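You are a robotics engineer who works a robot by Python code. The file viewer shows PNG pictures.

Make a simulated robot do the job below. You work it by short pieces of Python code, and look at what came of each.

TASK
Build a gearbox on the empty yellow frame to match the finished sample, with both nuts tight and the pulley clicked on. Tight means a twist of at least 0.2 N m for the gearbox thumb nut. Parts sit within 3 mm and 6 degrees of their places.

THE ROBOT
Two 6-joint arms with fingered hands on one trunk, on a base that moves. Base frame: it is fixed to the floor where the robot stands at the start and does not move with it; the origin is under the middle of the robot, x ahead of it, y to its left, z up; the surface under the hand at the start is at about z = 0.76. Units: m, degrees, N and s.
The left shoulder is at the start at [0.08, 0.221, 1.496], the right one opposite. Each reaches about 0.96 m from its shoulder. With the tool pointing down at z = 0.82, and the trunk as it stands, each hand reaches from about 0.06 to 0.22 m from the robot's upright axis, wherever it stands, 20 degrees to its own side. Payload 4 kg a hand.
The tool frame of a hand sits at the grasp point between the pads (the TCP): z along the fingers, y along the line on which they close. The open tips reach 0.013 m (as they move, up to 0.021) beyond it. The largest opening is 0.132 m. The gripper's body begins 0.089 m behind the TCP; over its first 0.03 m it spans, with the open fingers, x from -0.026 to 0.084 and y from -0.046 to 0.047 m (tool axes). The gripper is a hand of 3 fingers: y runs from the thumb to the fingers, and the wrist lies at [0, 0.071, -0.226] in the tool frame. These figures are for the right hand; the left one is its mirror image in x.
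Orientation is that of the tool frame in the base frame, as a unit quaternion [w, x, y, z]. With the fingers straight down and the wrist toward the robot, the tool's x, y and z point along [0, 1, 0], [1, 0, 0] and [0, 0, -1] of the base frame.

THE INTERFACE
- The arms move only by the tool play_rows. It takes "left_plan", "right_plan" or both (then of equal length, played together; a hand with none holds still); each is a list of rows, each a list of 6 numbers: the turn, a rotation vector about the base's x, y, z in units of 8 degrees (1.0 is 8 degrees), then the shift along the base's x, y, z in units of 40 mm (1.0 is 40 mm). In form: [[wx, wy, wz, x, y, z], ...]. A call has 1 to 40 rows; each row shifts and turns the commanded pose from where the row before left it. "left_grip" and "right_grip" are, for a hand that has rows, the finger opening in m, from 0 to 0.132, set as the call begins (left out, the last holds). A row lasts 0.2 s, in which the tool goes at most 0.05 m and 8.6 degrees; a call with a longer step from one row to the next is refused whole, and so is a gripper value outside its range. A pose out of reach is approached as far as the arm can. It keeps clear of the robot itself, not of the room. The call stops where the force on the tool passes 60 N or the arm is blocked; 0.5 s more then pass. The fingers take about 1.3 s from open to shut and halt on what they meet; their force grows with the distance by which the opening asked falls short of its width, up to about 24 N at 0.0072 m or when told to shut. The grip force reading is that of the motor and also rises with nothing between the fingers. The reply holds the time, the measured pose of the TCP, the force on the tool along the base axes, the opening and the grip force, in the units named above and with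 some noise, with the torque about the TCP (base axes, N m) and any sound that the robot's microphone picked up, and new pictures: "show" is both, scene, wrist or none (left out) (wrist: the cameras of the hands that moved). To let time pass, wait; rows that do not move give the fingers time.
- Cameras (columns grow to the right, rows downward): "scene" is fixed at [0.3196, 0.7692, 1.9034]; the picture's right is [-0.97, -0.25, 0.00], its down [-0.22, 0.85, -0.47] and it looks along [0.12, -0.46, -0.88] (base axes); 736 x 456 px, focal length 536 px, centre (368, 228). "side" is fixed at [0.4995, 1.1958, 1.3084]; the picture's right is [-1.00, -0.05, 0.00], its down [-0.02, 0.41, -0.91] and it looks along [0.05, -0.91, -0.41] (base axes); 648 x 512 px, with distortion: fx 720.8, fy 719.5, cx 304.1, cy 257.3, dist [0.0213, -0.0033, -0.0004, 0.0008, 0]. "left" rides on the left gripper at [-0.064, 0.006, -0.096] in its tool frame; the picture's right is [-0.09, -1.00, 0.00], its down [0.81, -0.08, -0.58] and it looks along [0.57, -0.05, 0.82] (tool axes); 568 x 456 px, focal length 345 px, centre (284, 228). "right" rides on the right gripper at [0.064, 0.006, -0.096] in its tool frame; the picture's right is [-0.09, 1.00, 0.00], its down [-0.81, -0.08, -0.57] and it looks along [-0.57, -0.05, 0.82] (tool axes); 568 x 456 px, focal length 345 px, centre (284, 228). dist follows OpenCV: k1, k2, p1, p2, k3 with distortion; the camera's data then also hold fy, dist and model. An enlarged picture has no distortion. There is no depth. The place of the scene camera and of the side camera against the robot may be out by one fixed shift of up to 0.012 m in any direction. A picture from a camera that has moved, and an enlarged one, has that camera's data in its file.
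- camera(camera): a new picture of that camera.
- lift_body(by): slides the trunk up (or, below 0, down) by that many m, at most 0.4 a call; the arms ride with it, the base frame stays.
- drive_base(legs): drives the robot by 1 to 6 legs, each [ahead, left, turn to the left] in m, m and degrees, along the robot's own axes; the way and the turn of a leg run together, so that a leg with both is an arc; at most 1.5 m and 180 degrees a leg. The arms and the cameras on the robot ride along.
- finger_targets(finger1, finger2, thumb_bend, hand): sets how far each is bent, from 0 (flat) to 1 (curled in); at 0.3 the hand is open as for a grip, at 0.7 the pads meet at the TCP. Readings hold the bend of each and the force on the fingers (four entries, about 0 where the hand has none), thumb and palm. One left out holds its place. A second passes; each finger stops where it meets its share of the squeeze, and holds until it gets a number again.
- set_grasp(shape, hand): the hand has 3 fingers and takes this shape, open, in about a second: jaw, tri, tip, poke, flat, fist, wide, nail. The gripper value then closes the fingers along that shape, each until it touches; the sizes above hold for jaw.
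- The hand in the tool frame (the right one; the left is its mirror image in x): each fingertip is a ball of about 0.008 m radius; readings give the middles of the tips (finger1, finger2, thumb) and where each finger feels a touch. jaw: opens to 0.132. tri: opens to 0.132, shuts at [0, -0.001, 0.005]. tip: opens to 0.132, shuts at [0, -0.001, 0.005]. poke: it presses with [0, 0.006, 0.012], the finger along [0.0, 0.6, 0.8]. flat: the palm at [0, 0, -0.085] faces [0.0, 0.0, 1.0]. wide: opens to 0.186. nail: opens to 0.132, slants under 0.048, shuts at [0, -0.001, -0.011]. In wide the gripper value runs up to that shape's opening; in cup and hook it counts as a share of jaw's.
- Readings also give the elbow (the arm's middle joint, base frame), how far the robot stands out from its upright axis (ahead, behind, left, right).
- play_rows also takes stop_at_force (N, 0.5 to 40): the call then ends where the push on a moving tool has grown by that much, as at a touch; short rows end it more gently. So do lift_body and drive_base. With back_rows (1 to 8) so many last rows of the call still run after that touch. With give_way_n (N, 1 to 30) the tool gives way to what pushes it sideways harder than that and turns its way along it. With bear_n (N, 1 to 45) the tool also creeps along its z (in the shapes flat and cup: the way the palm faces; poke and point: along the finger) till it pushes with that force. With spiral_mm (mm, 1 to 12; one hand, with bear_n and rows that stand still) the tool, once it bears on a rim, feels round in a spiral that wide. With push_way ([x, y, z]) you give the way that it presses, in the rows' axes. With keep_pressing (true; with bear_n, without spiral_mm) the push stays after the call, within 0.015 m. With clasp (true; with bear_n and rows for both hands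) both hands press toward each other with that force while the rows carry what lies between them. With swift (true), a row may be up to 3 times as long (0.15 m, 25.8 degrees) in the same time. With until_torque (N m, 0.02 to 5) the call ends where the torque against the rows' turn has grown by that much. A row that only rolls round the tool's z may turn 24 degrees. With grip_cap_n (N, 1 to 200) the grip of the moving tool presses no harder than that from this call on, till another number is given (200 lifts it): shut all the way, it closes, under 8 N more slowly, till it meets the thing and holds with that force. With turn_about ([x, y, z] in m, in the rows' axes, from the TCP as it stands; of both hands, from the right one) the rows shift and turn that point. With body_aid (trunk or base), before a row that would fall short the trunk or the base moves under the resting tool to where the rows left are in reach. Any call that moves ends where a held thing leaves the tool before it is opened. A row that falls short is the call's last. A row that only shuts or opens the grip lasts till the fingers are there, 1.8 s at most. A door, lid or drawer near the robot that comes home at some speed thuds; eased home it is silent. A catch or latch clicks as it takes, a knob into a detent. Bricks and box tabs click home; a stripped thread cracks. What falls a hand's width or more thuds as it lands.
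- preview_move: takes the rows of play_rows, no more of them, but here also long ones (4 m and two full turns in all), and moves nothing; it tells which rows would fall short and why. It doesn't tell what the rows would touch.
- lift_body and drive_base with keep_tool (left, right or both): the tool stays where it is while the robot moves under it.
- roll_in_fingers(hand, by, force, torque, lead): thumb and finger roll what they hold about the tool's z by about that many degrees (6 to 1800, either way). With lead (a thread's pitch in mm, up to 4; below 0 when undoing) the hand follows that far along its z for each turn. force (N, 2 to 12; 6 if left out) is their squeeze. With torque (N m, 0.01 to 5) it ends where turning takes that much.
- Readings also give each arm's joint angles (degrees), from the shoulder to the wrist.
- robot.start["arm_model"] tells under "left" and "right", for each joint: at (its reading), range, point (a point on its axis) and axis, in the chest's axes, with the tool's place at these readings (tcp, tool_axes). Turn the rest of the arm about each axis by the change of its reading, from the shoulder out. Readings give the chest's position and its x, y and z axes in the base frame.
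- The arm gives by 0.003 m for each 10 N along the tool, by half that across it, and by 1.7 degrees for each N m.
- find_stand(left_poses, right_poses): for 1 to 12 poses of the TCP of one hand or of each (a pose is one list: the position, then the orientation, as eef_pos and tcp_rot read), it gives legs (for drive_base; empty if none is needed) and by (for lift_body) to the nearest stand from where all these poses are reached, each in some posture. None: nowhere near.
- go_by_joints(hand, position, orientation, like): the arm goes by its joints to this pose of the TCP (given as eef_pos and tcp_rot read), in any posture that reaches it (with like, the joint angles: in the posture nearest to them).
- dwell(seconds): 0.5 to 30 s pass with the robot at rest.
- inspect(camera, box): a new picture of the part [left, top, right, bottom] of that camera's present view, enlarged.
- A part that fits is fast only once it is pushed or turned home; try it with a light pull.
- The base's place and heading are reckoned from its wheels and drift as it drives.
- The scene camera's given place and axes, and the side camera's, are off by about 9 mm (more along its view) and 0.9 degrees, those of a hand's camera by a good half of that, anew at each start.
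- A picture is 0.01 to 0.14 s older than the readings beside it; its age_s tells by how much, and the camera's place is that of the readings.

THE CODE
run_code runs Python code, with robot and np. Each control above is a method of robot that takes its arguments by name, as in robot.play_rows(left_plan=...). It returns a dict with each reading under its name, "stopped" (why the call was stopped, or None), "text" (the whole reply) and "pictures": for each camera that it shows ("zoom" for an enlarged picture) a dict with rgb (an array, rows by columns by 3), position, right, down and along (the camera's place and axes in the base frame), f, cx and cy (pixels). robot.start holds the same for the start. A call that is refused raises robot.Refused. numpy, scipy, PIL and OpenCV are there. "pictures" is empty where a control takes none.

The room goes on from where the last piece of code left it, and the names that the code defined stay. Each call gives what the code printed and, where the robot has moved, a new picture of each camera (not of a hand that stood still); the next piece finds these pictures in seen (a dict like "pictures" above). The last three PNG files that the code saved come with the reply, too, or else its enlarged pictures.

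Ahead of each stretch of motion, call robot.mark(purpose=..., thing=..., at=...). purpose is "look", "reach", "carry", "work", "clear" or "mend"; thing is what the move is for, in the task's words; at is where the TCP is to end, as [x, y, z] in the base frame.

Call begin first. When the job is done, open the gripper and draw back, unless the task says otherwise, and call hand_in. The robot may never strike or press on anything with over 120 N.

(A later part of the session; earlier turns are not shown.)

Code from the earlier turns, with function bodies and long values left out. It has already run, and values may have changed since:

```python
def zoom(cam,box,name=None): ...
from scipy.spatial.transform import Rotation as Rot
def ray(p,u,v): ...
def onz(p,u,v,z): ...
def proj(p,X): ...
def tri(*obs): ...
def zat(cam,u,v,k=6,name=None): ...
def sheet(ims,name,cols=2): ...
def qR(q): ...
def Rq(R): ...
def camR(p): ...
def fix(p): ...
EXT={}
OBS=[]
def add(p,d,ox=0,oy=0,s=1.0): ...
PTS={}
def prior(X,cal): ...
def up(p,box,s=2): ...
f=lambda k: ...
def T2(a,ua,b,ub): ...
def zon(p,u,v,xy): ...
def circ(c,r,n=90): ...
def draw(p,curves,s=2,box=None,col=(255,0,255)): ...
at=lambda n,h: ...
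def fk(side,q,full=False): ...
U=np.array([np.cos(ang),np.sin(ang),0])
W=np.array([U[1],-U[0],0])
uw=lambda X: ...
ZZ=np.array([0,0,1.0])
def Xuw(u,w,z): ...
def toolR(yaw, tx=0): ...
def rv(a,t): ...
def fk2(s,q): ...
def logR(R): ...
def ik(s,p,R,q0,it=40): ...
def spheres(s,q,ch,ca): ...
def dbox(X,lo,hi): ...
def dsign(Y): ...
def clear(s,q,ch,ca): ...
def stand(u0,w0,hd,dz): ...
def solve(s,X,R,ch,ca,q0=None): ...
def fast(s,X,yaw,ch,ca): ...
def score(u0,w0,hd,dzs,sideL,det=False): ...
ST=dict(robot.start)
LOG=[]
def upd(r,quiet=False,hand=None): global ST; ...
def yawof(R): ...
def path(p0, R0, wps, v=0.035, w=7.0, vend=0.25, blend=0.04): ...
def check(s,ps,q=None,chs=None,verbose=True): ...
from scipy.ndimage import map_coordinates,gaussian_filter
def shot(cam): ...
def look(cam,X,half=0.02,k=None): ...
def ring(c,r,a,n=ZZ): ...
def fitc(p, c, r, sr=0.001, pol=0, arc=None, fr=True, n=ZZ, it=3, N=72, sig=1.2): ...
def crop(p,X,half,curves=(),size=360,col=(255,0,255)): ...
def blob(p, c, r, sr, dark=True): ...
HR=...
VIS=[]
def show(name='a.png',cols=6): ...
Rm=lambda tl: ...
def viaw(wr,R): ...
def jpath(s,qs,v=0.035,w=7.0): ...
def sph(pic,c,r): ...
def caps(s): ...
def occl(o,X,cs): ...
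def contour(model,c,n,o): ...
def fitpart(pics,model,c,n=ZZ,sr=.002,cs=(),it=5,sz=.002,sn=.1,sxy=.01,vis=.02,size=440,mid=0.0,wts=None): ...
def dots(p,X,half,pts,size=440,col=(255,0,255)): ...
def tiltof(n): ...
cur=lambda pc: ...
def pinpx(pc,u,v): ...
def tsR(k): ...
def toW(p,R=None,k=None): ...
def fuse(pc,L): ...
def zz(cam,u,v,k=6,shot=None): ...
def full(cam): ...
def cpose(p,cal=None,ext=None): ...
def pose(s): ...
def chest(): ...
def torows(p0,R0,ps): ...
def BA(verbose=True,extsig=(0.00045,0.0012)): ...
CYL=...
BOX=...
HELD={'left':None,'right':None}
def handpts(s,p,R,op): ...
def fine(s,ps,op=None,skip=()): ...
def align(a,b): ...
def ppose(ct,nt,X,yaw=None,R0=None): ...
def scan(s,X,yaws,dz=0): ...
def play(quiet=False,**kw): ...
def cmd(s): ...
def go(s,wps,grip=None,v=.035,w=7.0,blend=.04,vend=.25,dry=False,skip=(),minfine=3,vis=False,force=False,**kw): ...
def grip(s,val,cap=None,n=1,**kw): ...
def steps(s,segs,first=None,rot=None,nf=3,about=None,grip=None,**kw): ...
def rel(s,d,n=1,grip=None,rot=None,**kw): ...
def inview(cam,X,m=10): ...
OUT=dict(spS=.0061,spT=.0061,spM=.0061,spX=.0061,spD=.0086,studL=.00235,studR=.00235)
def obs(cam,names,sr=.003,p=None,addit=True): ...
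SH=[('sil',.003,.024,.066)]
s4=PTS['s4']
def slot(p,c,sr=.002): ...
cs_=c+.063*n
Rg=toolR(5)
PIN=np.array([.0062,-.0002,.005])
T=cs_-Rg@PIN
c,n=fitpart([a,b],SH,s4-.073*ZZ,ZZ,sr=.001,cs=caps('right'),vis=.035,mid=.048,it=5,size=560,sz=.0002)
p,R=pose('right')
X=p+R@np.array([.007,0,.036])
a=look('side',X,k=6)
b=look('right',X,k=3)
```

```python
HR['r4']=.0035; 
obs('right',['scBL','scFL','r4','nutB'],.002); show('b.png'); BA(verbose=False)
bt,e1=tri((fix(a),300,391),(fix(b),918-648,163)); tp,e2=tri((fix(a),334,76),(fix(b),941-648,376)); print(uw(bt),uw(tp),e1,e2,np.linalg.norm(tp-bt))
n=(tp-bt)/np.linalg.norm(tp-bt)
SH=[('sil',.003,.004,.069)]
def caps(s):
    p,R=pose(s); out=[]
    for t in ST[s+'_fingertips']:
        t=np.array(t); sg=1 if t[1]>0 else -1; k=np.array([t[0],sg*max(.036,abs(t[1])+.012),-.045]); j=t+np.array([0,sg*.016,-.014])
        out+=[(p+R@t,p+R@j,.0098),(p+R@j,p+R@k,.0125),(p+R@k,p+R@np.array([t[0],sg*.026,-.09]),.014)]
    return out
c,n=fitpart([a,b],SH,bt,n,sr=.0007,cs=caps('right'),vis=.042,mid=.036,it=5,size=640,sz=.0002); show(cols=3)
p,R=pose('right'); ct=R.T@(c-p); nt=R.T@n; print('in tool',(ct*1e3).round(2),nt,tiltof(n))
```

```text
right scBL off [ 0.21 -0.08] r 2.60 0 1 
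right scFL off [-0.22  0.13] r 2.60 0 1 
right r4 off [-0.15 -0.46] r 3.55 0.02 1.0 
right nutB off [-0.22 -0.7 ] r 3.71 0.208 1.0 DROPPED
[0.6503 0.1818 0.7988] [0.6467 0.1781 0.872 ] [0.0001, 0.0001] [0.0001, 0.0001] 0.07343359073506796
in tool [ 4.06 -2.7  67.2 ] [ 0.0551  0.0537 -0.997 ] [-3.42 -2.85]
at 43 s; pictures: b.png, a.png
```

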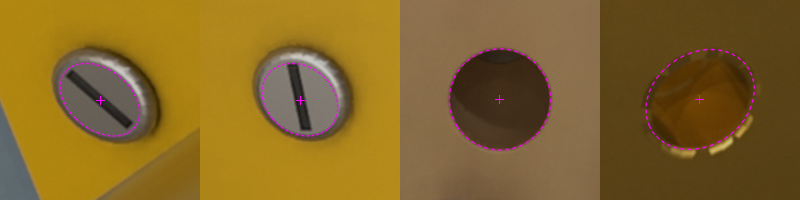

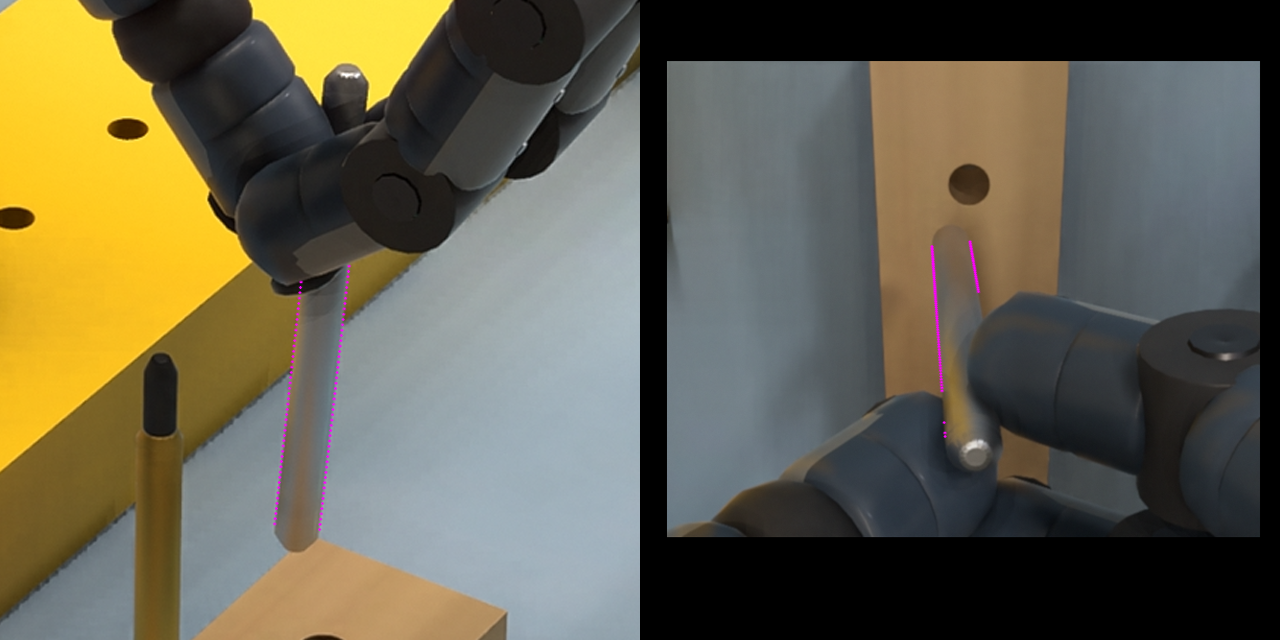

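```python
HELD['right']=[(ct+nt*z,.004) for z in np.arange(.002,.06,.008)]
CYL.pop('s4'); CYL['motor']=(PTS['hm']+.0185*ZZ,.012)
tg=ppose(ct,nt,PTS['h1']+.006*ZZ,0)
robot.mark(purpose='carry',thing='steel shaft',at=[float(x) for x in tg[0]-.022*ZZ])
r=go('right',[(tg[0]+Xuw(.008,-.022,.016),tg[1]),tg],v=.03,blend=.015)
def aim(s,model,ct,nt,X,marks,mid=.03,vis=.04,sr=.0008,kw=3,size=560,cams=('side',),doBA=True,sz=.0003,sn=.1):
    obs(s,marks,.002); show('b.png')
    if doBA: BA(verbose=False)
    p,R=pose(s); c0=p+R@ct; n0=R@nt; pics=[look(cm,c0+mid*n0,k=6) for cm in cams]+[look(s,c0+mid*n0,k=kw)]
    c,n=fitpart(pics,model,c0,n0,sr=sr,cs=caps(s),vis=vis,mid=mid,it=6,size=size,sz=sz,sn=sn); show(cols=3)
    print('in tool',(R.T@(c-p)*1e3).round(2),(R.T@n).round(3),'off',(uw(c-X)*1e3).round(2),'tilt',tiltof(n)); return c,n,pics
c,n,pics=aim('right',SH,ct,nt,PTS['h1'],['h1','h2','h3','scBL','scFL','r4','sl2'])
```

```text
right 7 rows; unreachable [] clear {'sign': (0.097, 6), 'sample': (0.125, 6), 'wall': (0.361, 6), 'col': (0.07, 0)} 
   q end [ -56.   10.    0.   78.  -35.  -77. -111.] J4min 78 J6 -81..-77 |J7|max 111
   near (mm,row): {'motor': (13, 6), 'studL': (34, 6), 'sl2': (68, 6), 's3': (101, 6), 'sampleBase': (123, 6)}
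t=45.0 r uwz [590.3 275.4 855.8] yaw -0.2 tilt [3.16 3.21] F [-0.3  0.4 -0.5] T [ 0.04 -0.01 -0.01] op 0.0002 g 6.4 ff [4.1, 0.0, 0.0, 0.0, 4.9, 0.1] stop: None
    right_touch: [[0.0086, 0.0014, 0.0045], -, [0.0035, -0.0022, 0.0047]] | right joints allow a turn about the tool's z of: [70.0, -50.0]
   meas-cmd [-0.2  0.8 -0.4]
   miss [-0.7  0.8 -0.6] q [-55.8, 9.7, 0.0, 79.2, -35.4, -77.0, -111.2]
right h1 off [-0.2  0.1] r 3.21 0.063 0.72 
right h2 off [-0.18  0.12] r 3.19 0.022 1.0 
h3 not in view
scBL not in view
scFL not in view
r4 not in view
right sl2 off [-0.2  -0.18] r 3.33 0.02 1.0 
in tool [ 3.98 -3.86 67.13] [ 0.061  0.063 -0.996] off [-0.54  1.91  5.71] tilt [-0.3  -0.52]
at 45 s; pictures: scene, right, side, b.png, a.png
```

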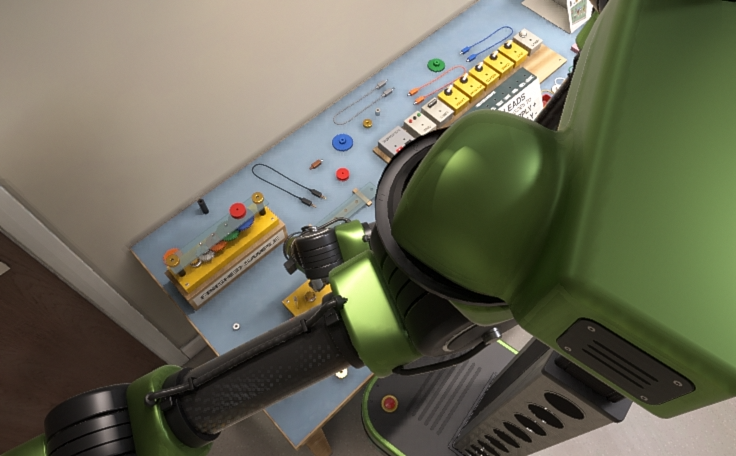

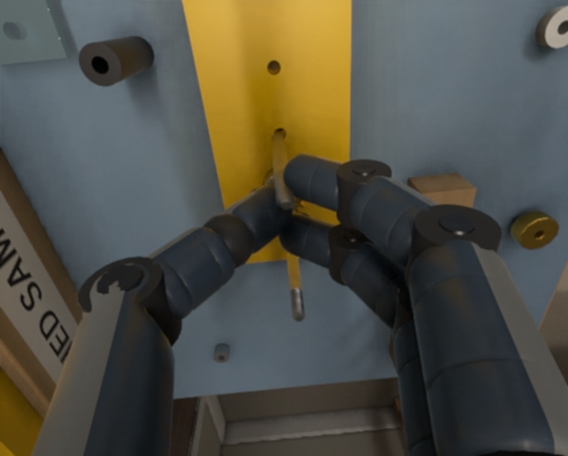

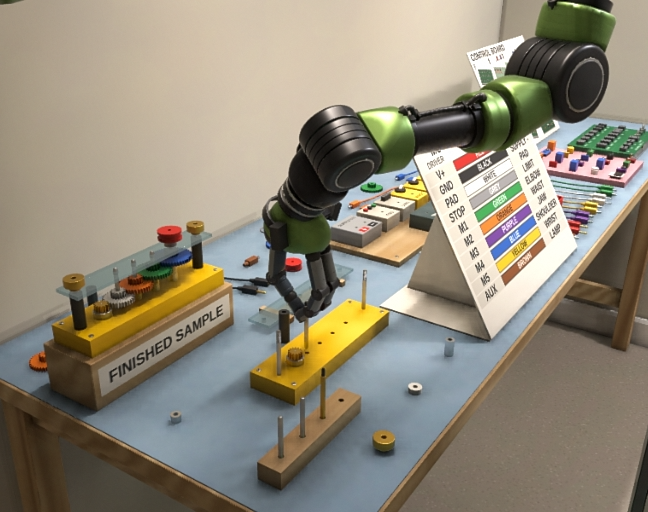

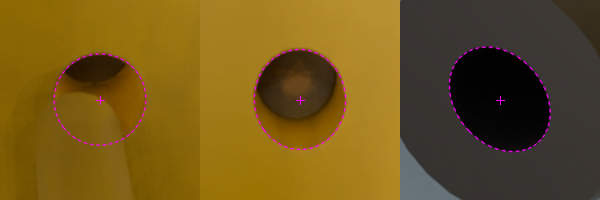

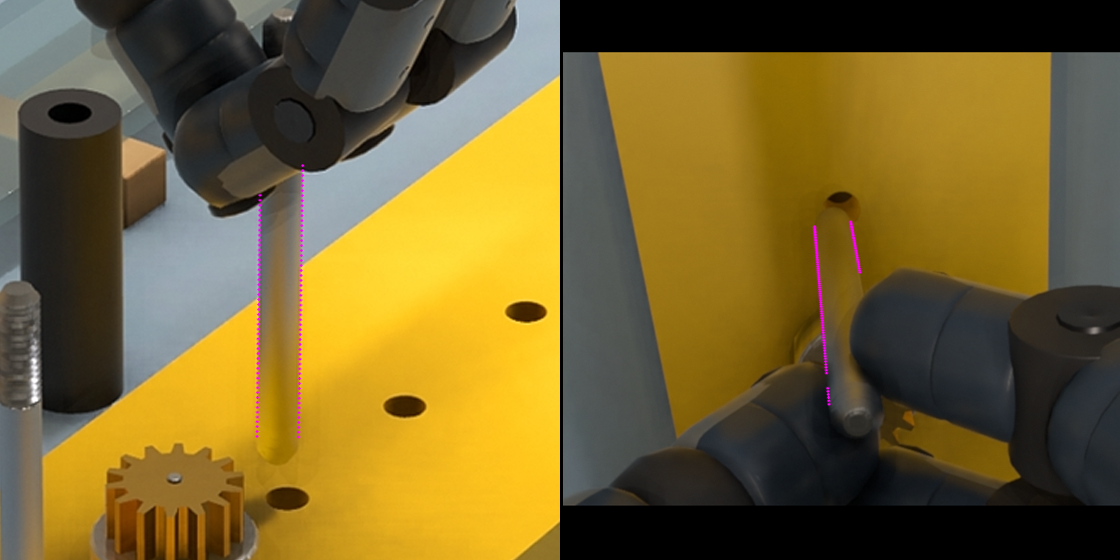

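```python
def insert(s,c,n,X,segs,stop=4,nf=3,**kw):
    p,R=pose(s); off=uw(X-c)*1e3
    r=steps(s,segs,first=off[:2],rot=np.degrees(uw(np.cross(n,ZZ))),about=c-p,nf=nf,stop_at_force=stop,**kw)
    p2,R2=pose(s); print('   part end vs place',(uw(p2+R2@(R.T@(c-p))-X)*1e3).round(1)); return r
r=insert('right',c,n,PTS['h1'],[(-3,3),(-5,4),(-11,5),(-4.5,4)],stop=3.5)
def view(s,X,k=3,curves=(),half=None,name='a.png'):
    a=look('side',X,k=6); b=look(s,X,k=k)
    sheet([draw(a,curves,s=1),draw(b,curves,s=1)],name); return a,b
a,b=view('right',PTS['h1']+.03*ZZ)
```

```text
t=48.5 r uwz [592.6 274.  833. ] yaw -0.0 tilt [3.72 3.39] F [ 0.3 -0.2  2.3] T [-0.03 -0.03 -0.03] op 0.0002 g 6.5 ff [4.8, 0.1, 0.0, 0.0, 5.5, 0.0] stop: None
    right_touch: [[0.0089, 0.0016, 0.0057], -, [0.0043, -0.0022, 0.0036]] | right joints allow a turn about the tool's z of: [290.0, -50.0]
   part end vs place [  0.8   1.1 -17.1]
at 48 s; pictures: scene, right, side, a.png
```

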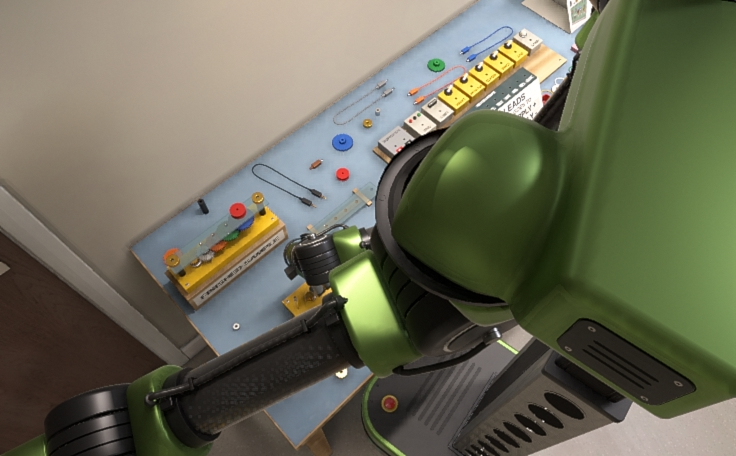

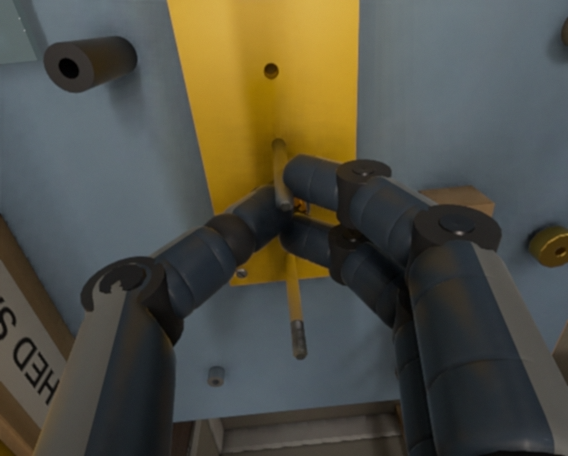

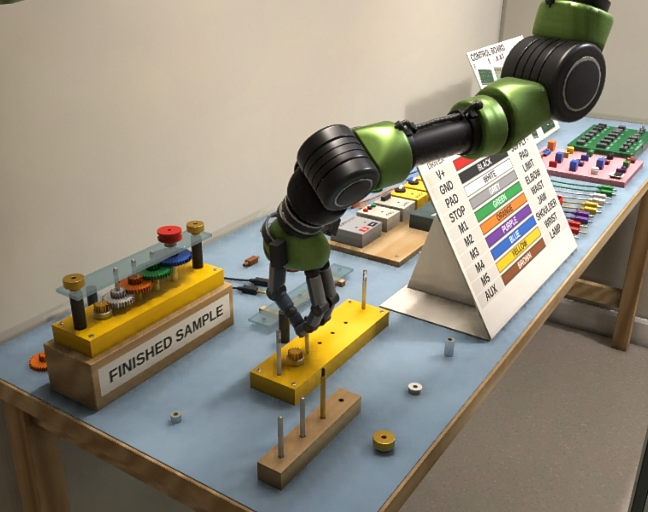

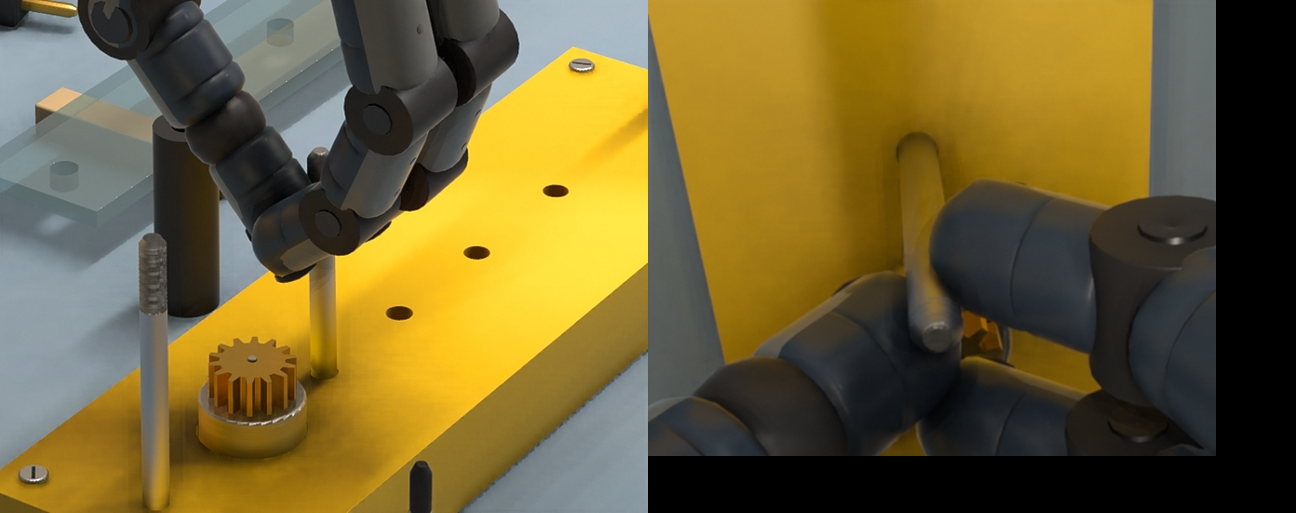

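```python
def topz(X,h,name=None):
    a=look('side',X+h*ZZ,k=6); VIS.append(crop(a,X+h*ZZ,.012,[circ(X+h*ZZ,.0015),circ(X+(h-.003)*ZZ,.003)],300))
def toshaft(nm,from_thing,L=.073,gz=.063,thing='steel shaft',zt=.879):
    HELD['right']=None; p,R=cmd('right')
    robot.mark(purpose='clear',thing=from_thing,at=[float(x) for x in p*[1,1,0]+zt*ZZ])
    grip('right',.02)
    X=PTS[nm]-(L-gz)*ZZ; Rg=toolR(5); T=X-Rg@PIN
    robot.mark(purpose='reach',thing=thing,at=[float(x) for x in T])
    go('right',[(p*[1,1,0]+zt*ZZ,R),(T*[1,1,0]+zt*ZZ,Rg),(T,Rg)],v=.035,blend=.018,skip=(nm,))
    p,R=pose('right'); a=look('side',X-.015*ZZ,k=6); b=look('right',X-.015*ZZ,k=3)
    c,n=fitpart([a,b],[('sil',.003,.024,.069)],PTS[nm]-L*ZZ,ZZ,sr=.0012,cs=caps('right'),vis=.035,mid=.05,it=6,size=450,sz=.0002)
    e=R.T@(c+gz*n-p)-PIN; print('shaft vs pinch point',(e*1e3).round(2),tiltof(n)); return c,n,R@e
CYL['h1s']=(PTS['h1']+.0575*ZZ,.003)
c,n,e=toshaft('s2','steel shaft'); topz(PTS['h1'],.0573); show(cols=3)
```

```text
t=49.7 r uwz [591.  273.7 831.9] yaw -0.0 tilt [3.72 3.39] F [-0.1  0.1  0.7] T [ 0.02 -0.01  0.  ] op 0.0208 g 0.1 ff [0.0, 0.0, 0.0, 0.0, 0.0, 0.0] stop: None
    left_mean force: [-0.17, -0.02, -0.06] | right_mean force: [-0.21, 0.24, 1.17] | right joints allow a turn about the tool's z of: [290.0, -50.0]
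   meas-cmd [-0.3  0.2 -0.6]
   tips [[12.0, 18.2, 5.1], [-11.9, 17.2, 5.1], [0.2, -18.9, 3.6]]
right 10 rows; unreachable [] clear {'sign': (0.095, 0), 'sample': (0.122, 0), 'wall': (0.361, 0), 'col': (0.092, 1)} 
   q end [-72.  30.   0.  43. -42. -69. -89.] J4min 43 J6 -80..-69 |J7|max 113
   near (mm,row): {'s1': (21, 9), 's3': (25, 9), 'studL': (98, 9), 'motor': (127, 9), 'h1s': (139, 9)}
t=52.3 r uwz [737.6 177.6 829.9] yaw 5.1 tilt [ 0.1  -0.23] F [ 0.8  0.8 -0.2] T [0.02 0.01 0.02] op 0.0212 g 0.0 ff [0.1, 0.0, 0.0, 0.0, 0.0, 0.0] stop: None
    right joints allow a turn about the tool's z of: [30.0, -60.0]
   meas-cmd [-0.  -0.1 -0.2]
   miss [0.3 0.1 0.1] q [-72.4, 29.3, 0.0, 45.5, -42.0, -70.0, -89.7]
shaft vs pinch point [0.48 0.02 0.16] [ 0.   -0.04]
at 52 s; pictures: scene, right, side, a.png
```

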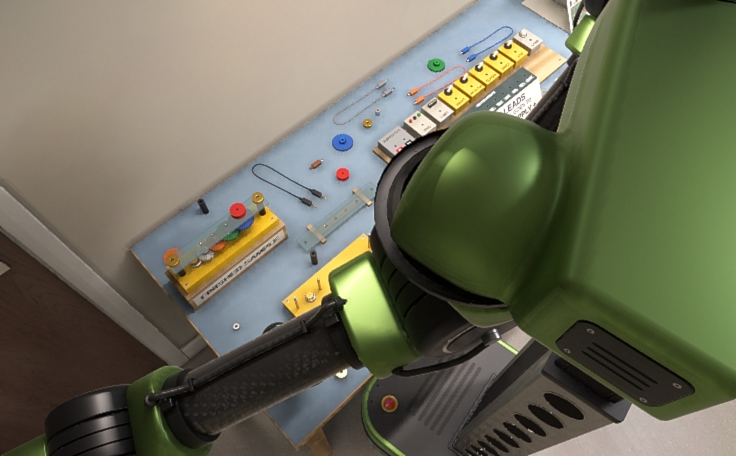

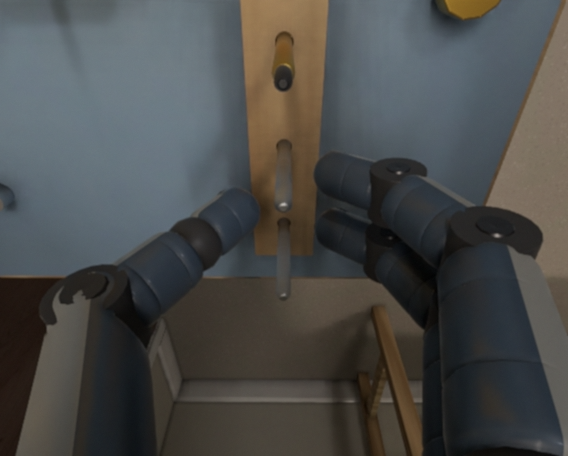

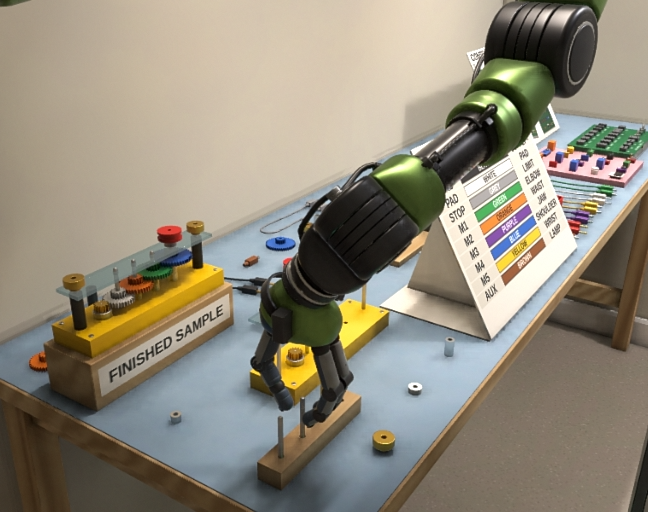

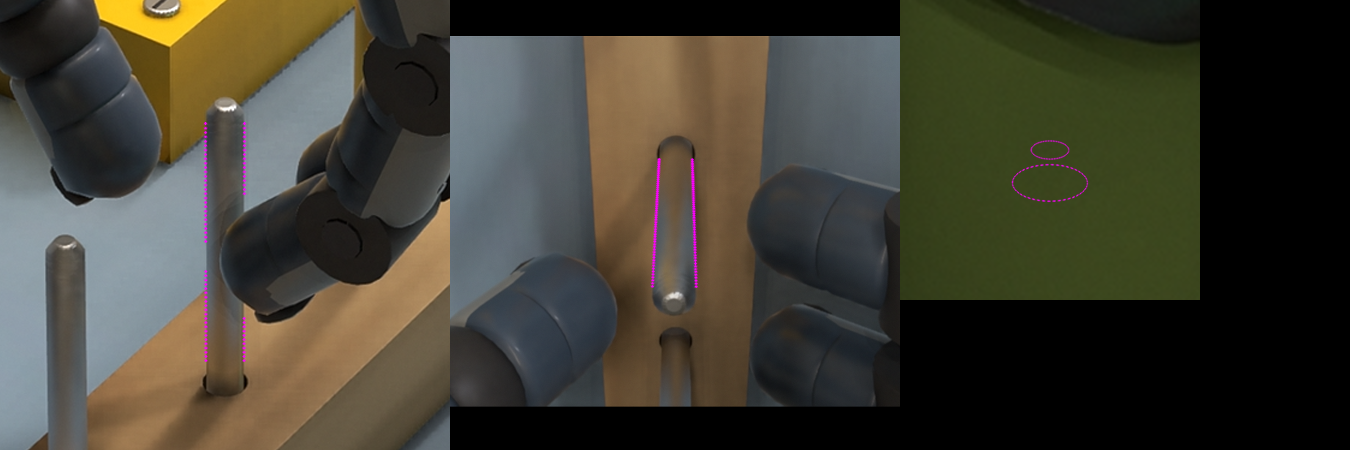

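```python
def fine(s,ps,op=None,skip=()):
    op=ST[s+'_opening'] if op is None else op; worst={}; full_=[]; p0,R0=pose(s)
    for i,(p,R) in enumerate(ps):
        for t in(.25,.5,.75,1): full_.append((i,p0+t*(p-p0),R))
        p0=p
    for i,p,R in full_:
        C,r=handpts(s,p,R,op if i>5 else max(op,ST[s+'_opening'])); Y=np.stack([C@U,C@W,C[:,2]],1); d={'sign':(dsign(Y)-r).min(),'wall':(.683-Y[:,1]-r).min()}
        for k,(X,rr) in CYL.items(): d[k]=(np.hypot(np.maximum(np.linalg.norm(C[:,:2]-X[:2],axis=1)-rr,0),np.maximum(C[:,2]-X[2],0))-r).min()
        for k,(lo,hi) in BOX.items(): d[k]=(dbox(Y,np.array(lo),np.array(hi))-r).min()
        for k,v in d.items():
            if k not in skip and(k not in worst or v*1e3<worst[k][0]): worst[k]=(round(float(v)*1e3),i)
    w=dict(sorted(worst.items(),key=lambda kv:kv[1][0])[:5]); print('   near (mm,row):',w); return min(v[0] for v in w.values())
CT0,NT0=np.array([.004,-.0033,.0672]),np.array([.058,.058,-.9966])
def carryshaft(nm,hole,ct,nt,thing='steel shaft',zt=.879):
    grip('right',0.0,cap=7,n=2)
    ff=ST['right_finger forces']; assert ff[0]>2 and ff[4]>2
    CYL.pop(nm); HELD['right']=[(ct+nt*z,.005) for z in np.arange(.003,.06,.008)]
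    p,R=cmd('right'); tg=ppose(ct,nt,PTS[hole]+.007*ZZ,0); u0=uw(p); u1=uw(tg[0])
    robot.mark(purpose='carry',thing=thing,at=[float(x) for x in tg[0]-.023*ZZ])
    go('right',[(p+.034*ZZ,R),(Xuw(u0[0]-.02,.215,zt),R),(Xuw(u1[0]+.012,.238,zt-.004),tg[1]),tg],v=.033,blend=.014)
carryshaft('s2','h2',CT0,NT0)
c,n,pics=aim('right',SH,CT0,NT0,PTS['h2'],['h2','h3','sl2','spD'],sr=.0015)
```

```text
t=54.0 r uwz [737.3 177.8 829.8] yaw 5.1 tilt [ 0.1  -0.23] F [0.2 0.3 0.5] T [ 0.01 -0.02 -0.02] op 0.0011 g 7.4 ff [4.1, 0.0, 0.0, 0.1, 4.2, 0.1] stop: None
    left_mean force: [-0.11, 0.17, 0.01] | right_mean force: [0.1, 0.08, 0.05] | right_touch: [[0.0079, 0.0019, 0.0045], -, [0.0037, -0.0027, 0.0035]] | right joints allow a turn about the tool's z of: [30.0, -60.0]
   meas-cmd [-0.4  0.1 -0.3]
   tips [[12.5, 7.1, 4.3], [-12.4, 3.0, 3.8], [-0.5, -8.1, 2.2]]
right 11 rows; unreachable [] clear {'sign': (0.096, 10), 'sample': (0.126, 10), 'wall': (0.361, 10), 'col': (0.071, 7)} 
   q end [ -54.    6.    0.   84.  -35.  -77. -113.] J4min 48 J6 -82..-72 |J7|max 113
   near (mm,row): {'h1s': (7, 10), 's1': (16, 0), 's3': (17, 2), 'motor': (27, 6), 'studL': (32, 5)}
t=57.0 r uwz [558.6 274.7 857.9] yaw -0.3 tilt [3.14 3.47] F [ 0.2  0.3 -0.1] T [ 0.02 -0.    0.  ] op 0.0011 g 7.4 ff [4.3, 0.1, 0.0, 0.1, 4.6, 0.0] stop: None
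    right_touch: [[0.0082, 0.0024, 0.0034], -, [0.004, -0.0024, 0.004]] | right joints allow a turn about the tool's z of: [70.0, -50.0]
   meas-cmd [-0.8  0.3  0.7]
   miss [-0.7  0.2 -0.8] q [-53.9, 5.3, 0.0, 85.1, -34.6, -77.3, -113.4]
right h2 off [-0.32 -0.3 ] r 2.79 0.258 1.0 DROPPED
right h3 off [ 0.21 -0.08] r 3.19 0.02 1.0 
right sl2 off [ 0.29 -0.41] r 3.32 0.02 1.0 
right spD off [-0.1   0.24] r 8.95 0.02 1.0 DROPPED
in tool [ 1.48 -4.83 66.97] [ 0.076  0.078 -0.994] off [1.74 1.85 6.39] tilt [-1.16 -1.08]
at 57 s; pictures: scene, right, side, b.png, a.png
```

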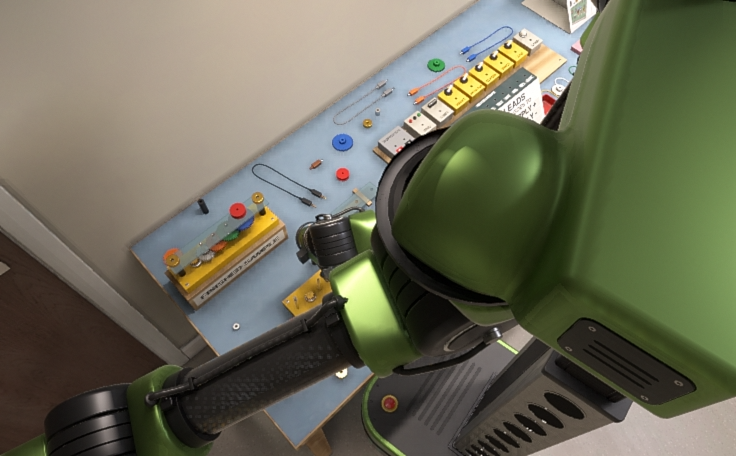

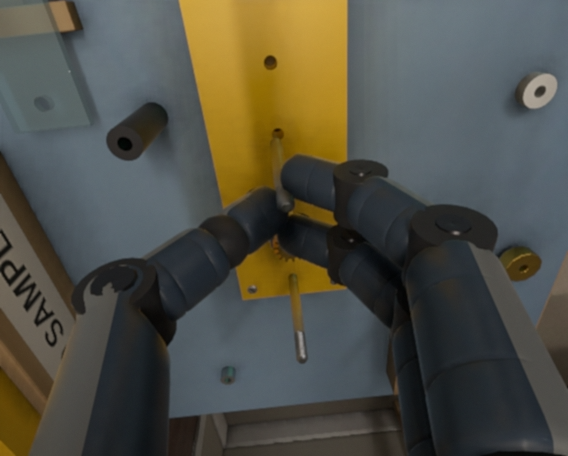

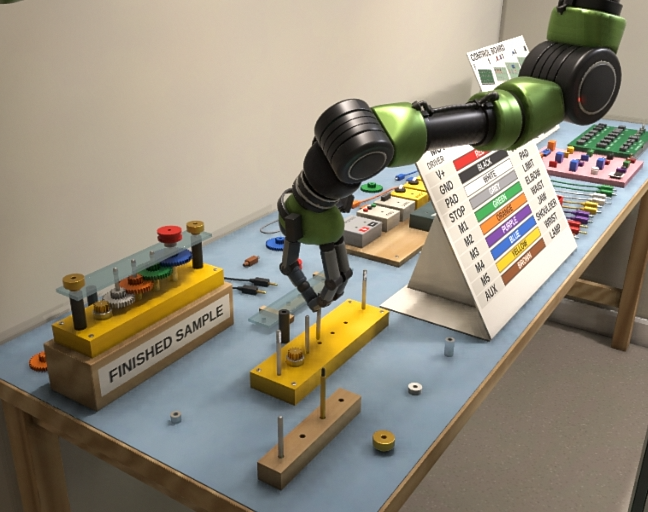

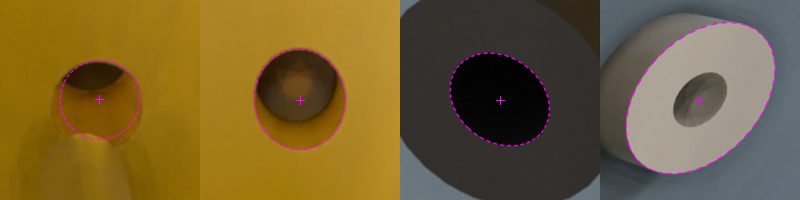

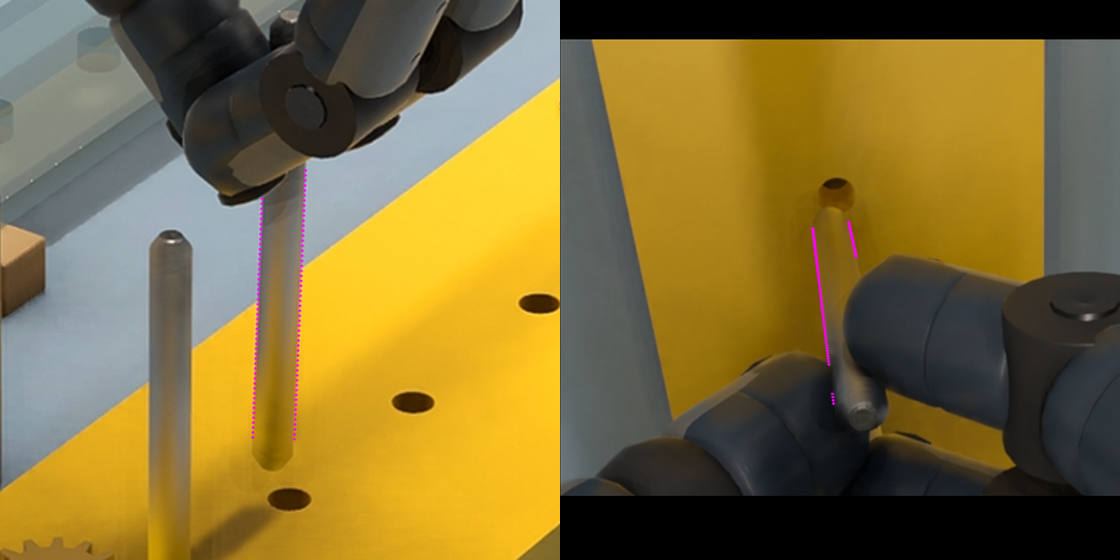

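```python
OUT['spD']=.00895
def insert(s,c,n,X,segs,stop=4,nf=3,dyaw=0,**kw):
    p,R=pose(s); Rc=Rot.from_matrix(rv(ZZ,np.radians(dyaw))@align(n,ZZ)).as_rotvec(); dz=np.concatenate([np.full(k,d/k) for d,k in segs])*1e-3
    ps=[]; lat=(X-c)*[1,1,0]
    for i,z in enumerate(np.cumsum(dz)):
        t=min(1,(i+1)/nf); Rt=Rot.from_rotvec(t*Rc).as_matrix(); ps.append((c+t*lat+z*ZZ+Rt@(p-c),Rt@R))
    a={s+'_plan':torows(p,R,ps)}
    if stop: a['stop_at_force']=stop
    r=play(**a,**kw); full(s)
    p2,R2=pose(s); print('   part end vs place',(uw(p2+R2@(R.T@(c-p))-X)*1e3).round(1)); return r
r=insert('right',c,n,PTS['h2'],[(-3.4,4),(-5,4),(-11,5),(-4.5,4)],stop=3.5,nf=4,dyaw=15)
a,b=view('right',PTS['h2']+.03*ZZ)
```

```text
t=59.6 r uwz [559.8 273.1 850.3] yaw 14.7 tilt [5.19 3.32] F [-0.8 -0.2 -0.1] T [-0.01  0.02 -0.01] op 0.0013 g 7.0 ff [3.4, 0.0, 0.0, 0.0, 4.1, 0.0] stop: stopped in row 11 (right hand): the force on the tool changed by as much as was asked; the commanded pose now lies on the row's line, as far along as the tool got
    right_touch: [[0.0077, 0.0026, 0.0033], -, [0.0033, -0.0017, 0.0037]] | right joints allow a turn about the tool's z of: [80.0, -30.0] | stopped in row 11 (right hand): the force on the tool changed by as much as was asked; the commanded pose now lies on the row's line, as far along as the tool got
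   part end vs place [ 2.7  0.2 -0.6]
at 60 s; pictures: scene, right, side, a.png
```

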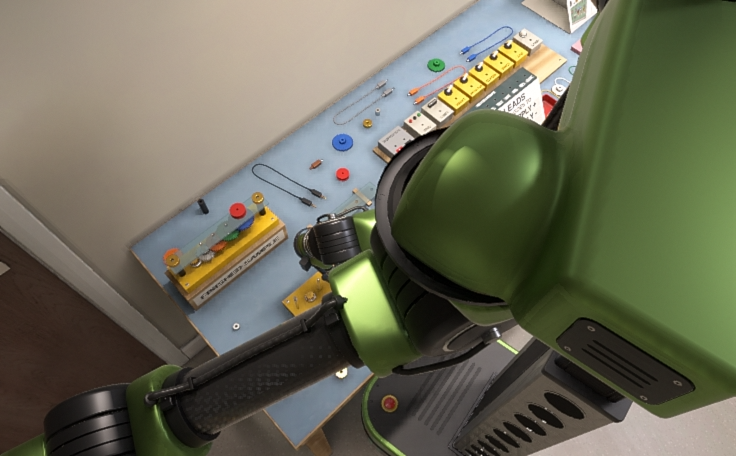

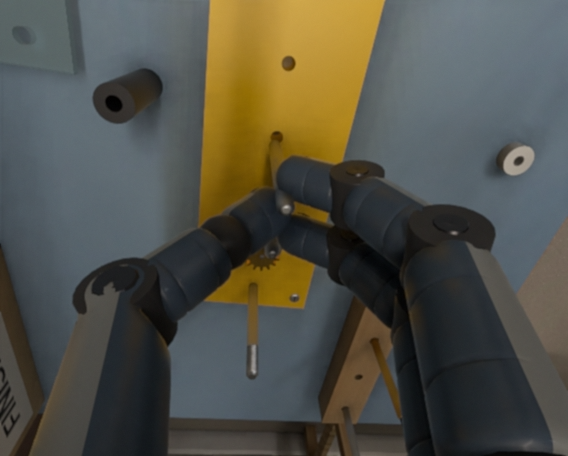

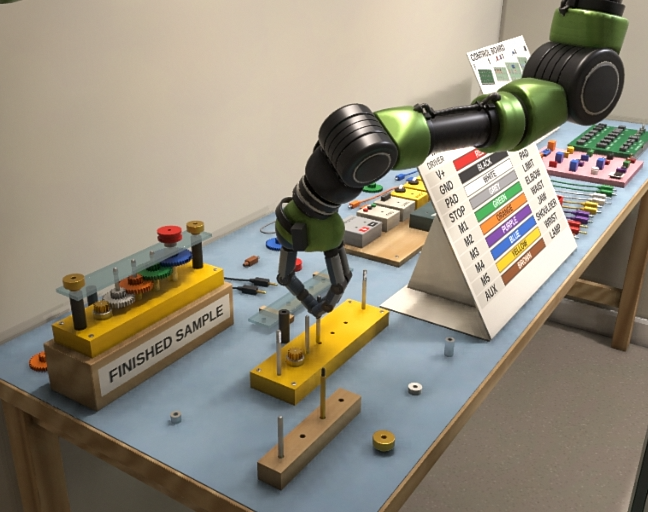

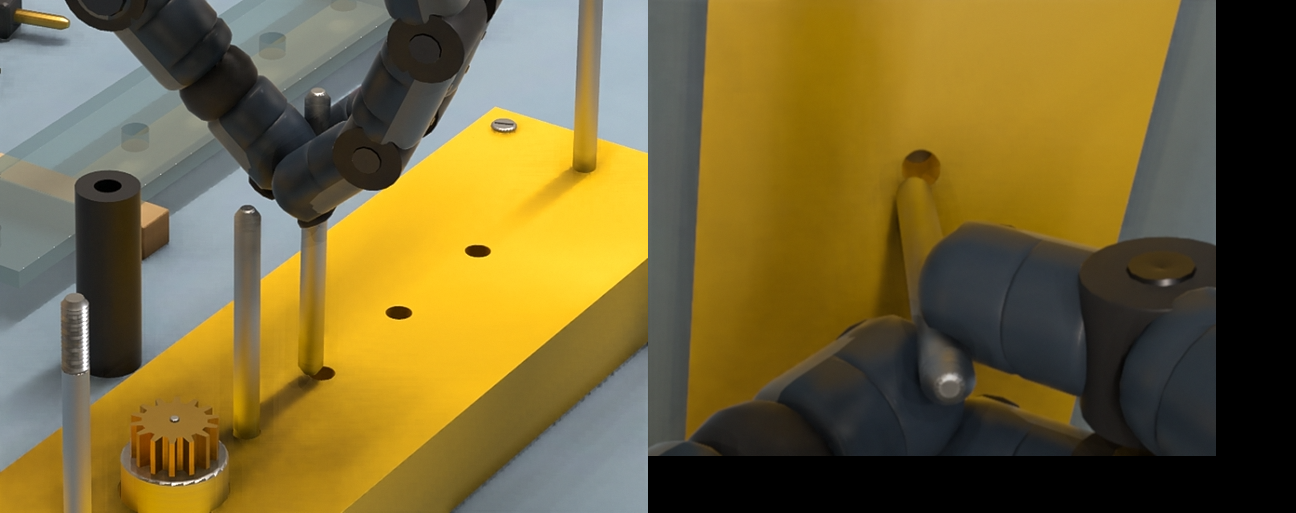

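```python
print('fused',uw(pose('right')[0])*1e3,'reading',uw(toW(ST['right_eef_pos']))*1e3, 'h2',uw(PTS['h2'])*1e3)
ct2,nt2=np.array([1.48,-4.83,66.97])*1e-3,np.array([0.076,0.078,-0.994]);nt2/=np.linalg.norm(nt2)
c,n,pics=aim('right',SH,ct2,nt2,PTS['h2'],['h3','sl2','spD','scFL'],sr=.0015,sz=.001)
print('after BA',uw(pose('right')[0])*1e3,EXT[shot('right')]*1e3)
for l in LOG[-4:]: print(l['clock'],uw(toW(l['right_eef_pos']))*1e3,l['right_joint angles'],l['chest position'])
print({k:(v[:3]*1e3).round(1) for k,v in EXT.items()})
```

```text
fused [560.4547 272.9121 849.5111] reading [559.7669 273.0613 850.2579] h2 [551.4949 273.8896 783.2101]
right h3 off [ 0.13 -0.13] r 3.23 0.02 1.0 
right sl2 off [0.22 0.04] r 3.34 0.02 1.0 
right spD off [ 0.12 -0.62] r 9.00 0.02 1.0 
right scFL off [0.14 0.08] r 2.60 0 1 
in tool [ 1.73 -5.73 66.92] [ 0.081  0.089 -0.993] off [ 2.63  1.2  -0.8 ] tilt [-0.63 -0.5 ]
after BA [560.3857 272.918  849.2711] [-0.0158 -0.1087 -0.195   0.0428 -0.1624 -0.1025]
52.3 [737.7065 177.7138 829.8767] [-72.4, 29.3, 0.0, 45.5, -42.0, -70.0, -89.7] [0.1425, 0.3914, 1.4929]
54.0 [737.3634 177.9195 829.7767] [-72.4, 29.2, 0.0, 45.6, -42.0, -70.0, -89.7] [0.1424, 0.3912, 1.4929]
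57.0 [558.6313 274.7689 857.9138] [-53.9, 5.3, 0.0, 85.1, -34.6, -77.3, -113.4] [0.1408, 0.3917, 1.4925]
59.6 [559.7992 273.0247 850.2129] [-53.5, 4.0, 0.0, 85.4, -30.3, -69.4, -127.3] [0.1411, 0.3916, 1.4925]
{'right0': array([-0.1,  0. , -0.1]), 'right@3.0': array([ 0.2, -0.1,  0.5]), 'right@4.5': array([ 0. ,  0.1, -0.4]), 'right@9.1': array([-0.1, -0.1,  0. ]), 'right@11.8': array([-0.1, -0.1, -0.1]), 'right@13.2': array([0.1, 0.2, 0.2]), 'right@24.7': array([-0.1, -0. ,  0.2]), 'right@27.8': array([ 0.1, -0. , -0.2]), 'right@32.0': array([0.2, 0.2, 0.1]), 'right@36.1': array([-0.3, -0. , -0.1]), 'right@38.0': array([-0.1,  0.1, -0.1]), 'right@42.9': array([ 0.2, -0.1, -0.2]), 'right@45.0': array([0. , 0.2, 0.2]), 'right@57.0': array([ 0. , -0.3,  0.3]), 'right@59.6': array([-0. , -0.1, -0.2])}
at 60 s; pictures: b.png, a.png
```

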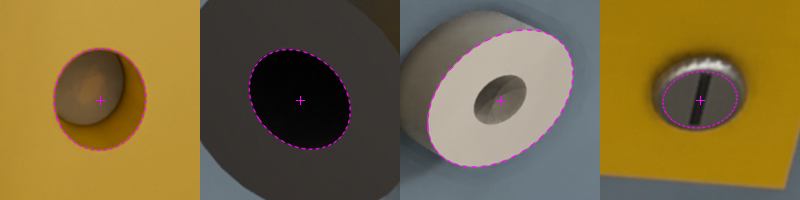

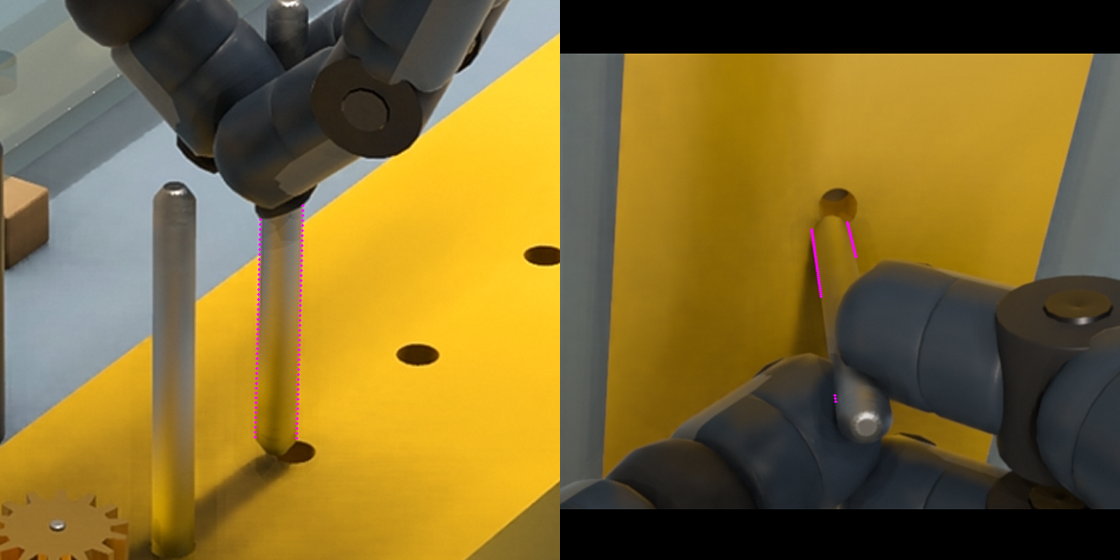

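```python
p,R=pose('right'); ct2,nt2=R.T@(c-p),R.T@n
robot.mark(purpose='mend',thing='steel shaft',at=[float(x) for x in p-.015*ZZ])
off=uw(PTS['h2']-c)*1e3
rows=torows(p,R,[(p+.002*ZZ,R),(p+Xuw(off[0]/2,off[1]/2,3.5)*1e-3,R),(p+Xuw(off[0],off[1],3.5)*1e-3,R)])
play(right_plan=rows)
c,n,pics=aim('right',SH,ct2,nt2,PTS['h2'],['h3','sl2','spD','scFL'],sr=.0012)
```

```text
t=60.7 r uwz [555.7 271.9 853.7] yaw 14.6 tilt [5.18 3.31] F [ 0.3  0.1 -0.2] T [-0.02 -0.02 -0.02] op 0.0013 g 7.0 ff [3.5, 0.1, 0.1, 0.0, 4.0, 0.0] stop: None
    right_touch: [[0.008, 0.0023, 0.0042], -, [0.0034, -0.0021, 0.0027]] | right joints allow a turn about the tool's z of: [80.0, -30.0]
   meas-cmd [-1.5  0.1 -0. ]
right h3 off [-1.16 -0.06] r 3.23 0.02 1.0 
right sl2 off [-1.08  0.16] r 3.34 0.02 1.0 
right spD off [-1.11 -0.26] r 8.99 0.02 0.99 
right scFL off [-0.91  0.07] r 2.60 0 1 
in tool [ 1.52 -5.84 66.89] [ 0.082  0.09  -0.993] off [-0.28  0.14  3.4 ] tilt [-0.7  -0.57]
at 61 s; pictures: scene, right, side, b.png, a.png
```

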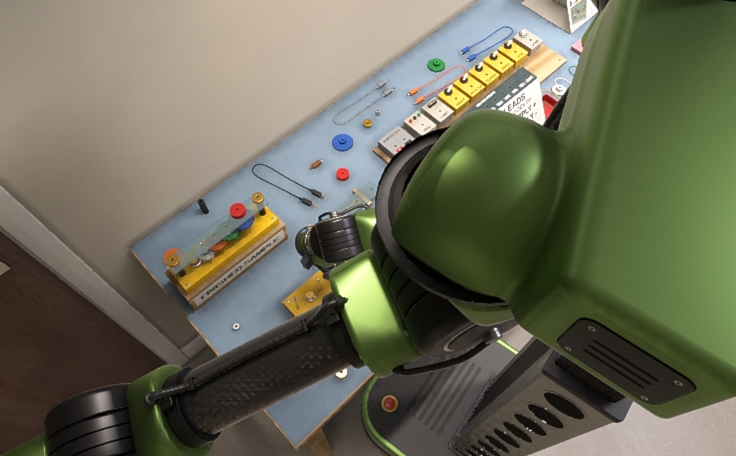

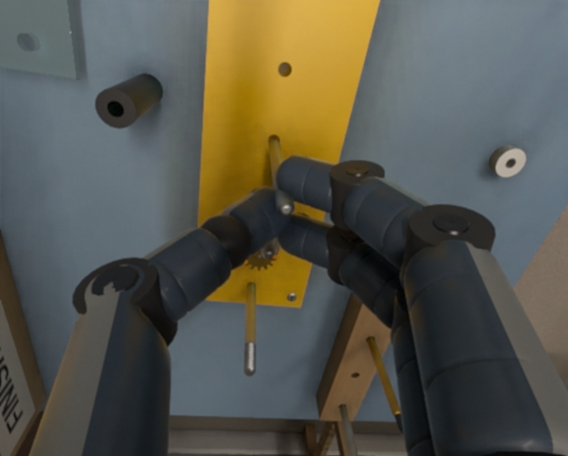

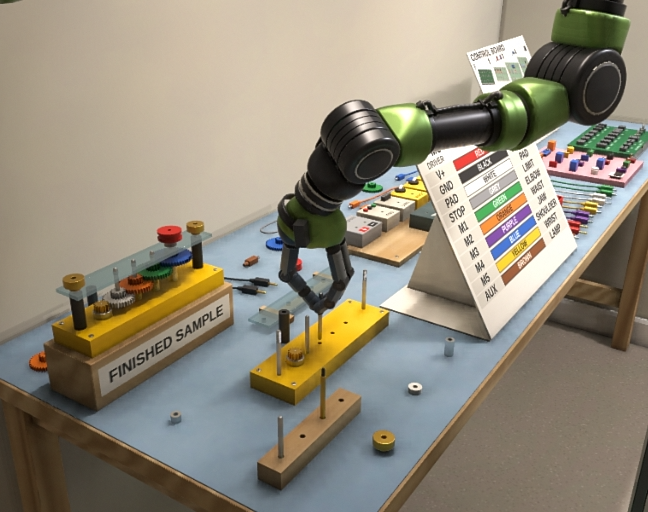

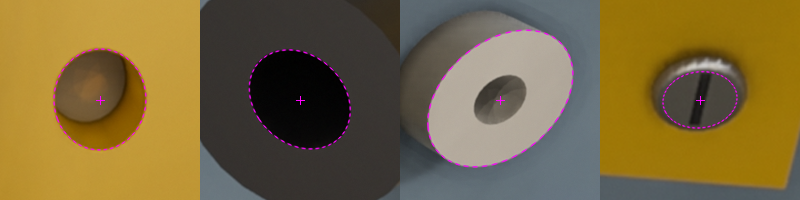

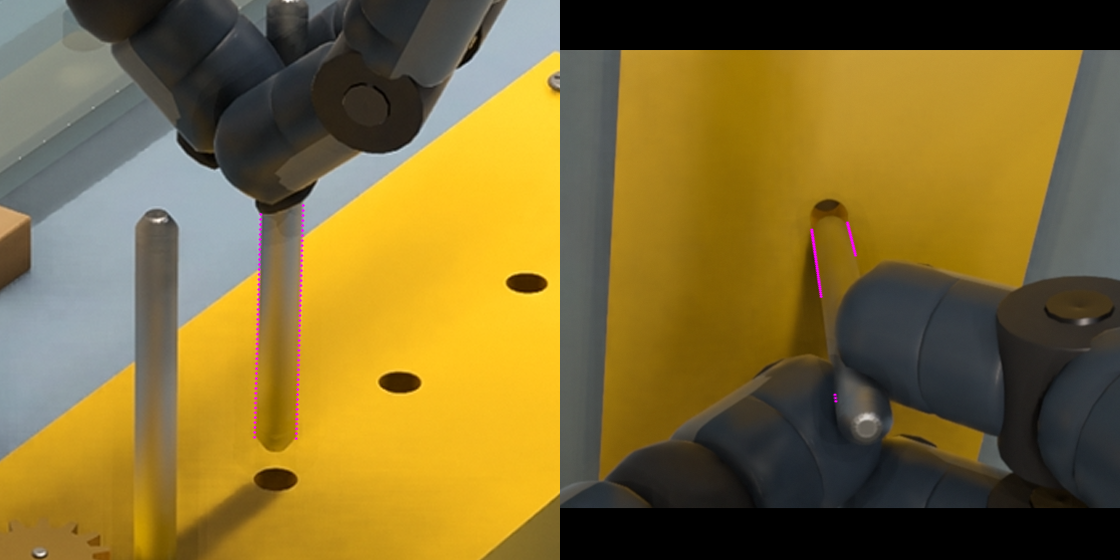

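```python
robot.mark(purpose='carry',thing='steel shaft',at=[float(x) for x in pose('right')[0]-.02*ZZ])
r=steps('right',[(-6,5),(-11,5),(-4,4)],stop_at_force=3.5)
p,R=pose('right'); print('tip',(uw(p+R@ct2-PTS['h2'])*1e3).round(1))
a,b=view('right',PTS['h2']+.03*ZZ,curves=[circ(PTS['h1']+.0573*ZZ,.0015),circ(PTS['h2']+.0573*ZZ,.0015)])
```

```text
t=63.8 r uwz [557.6 270.4 832.7] yaw 14.7 tilt [5.18 3.31] F [ 1.  -0.3 -0.4] T [-0.01 -0.01  0.01] op 0.0005 g 6.9 ff [4.5, 0.0, 0.1, 0.1, 4.9, 0.1] stop: None
    right_touch: [[0.008, 0.0006, 0.0038], -, [0.0027, -0.0033, 0.0029]] | right joints allow a turn about the tool's z of: [90.0, -30.0]
   meas-cmd [ 0.6 -1.1 -0. ]
tip [ -0.4  -0.5 -17.9]
at 64 s; pictures: scene, right, side, a.png
```

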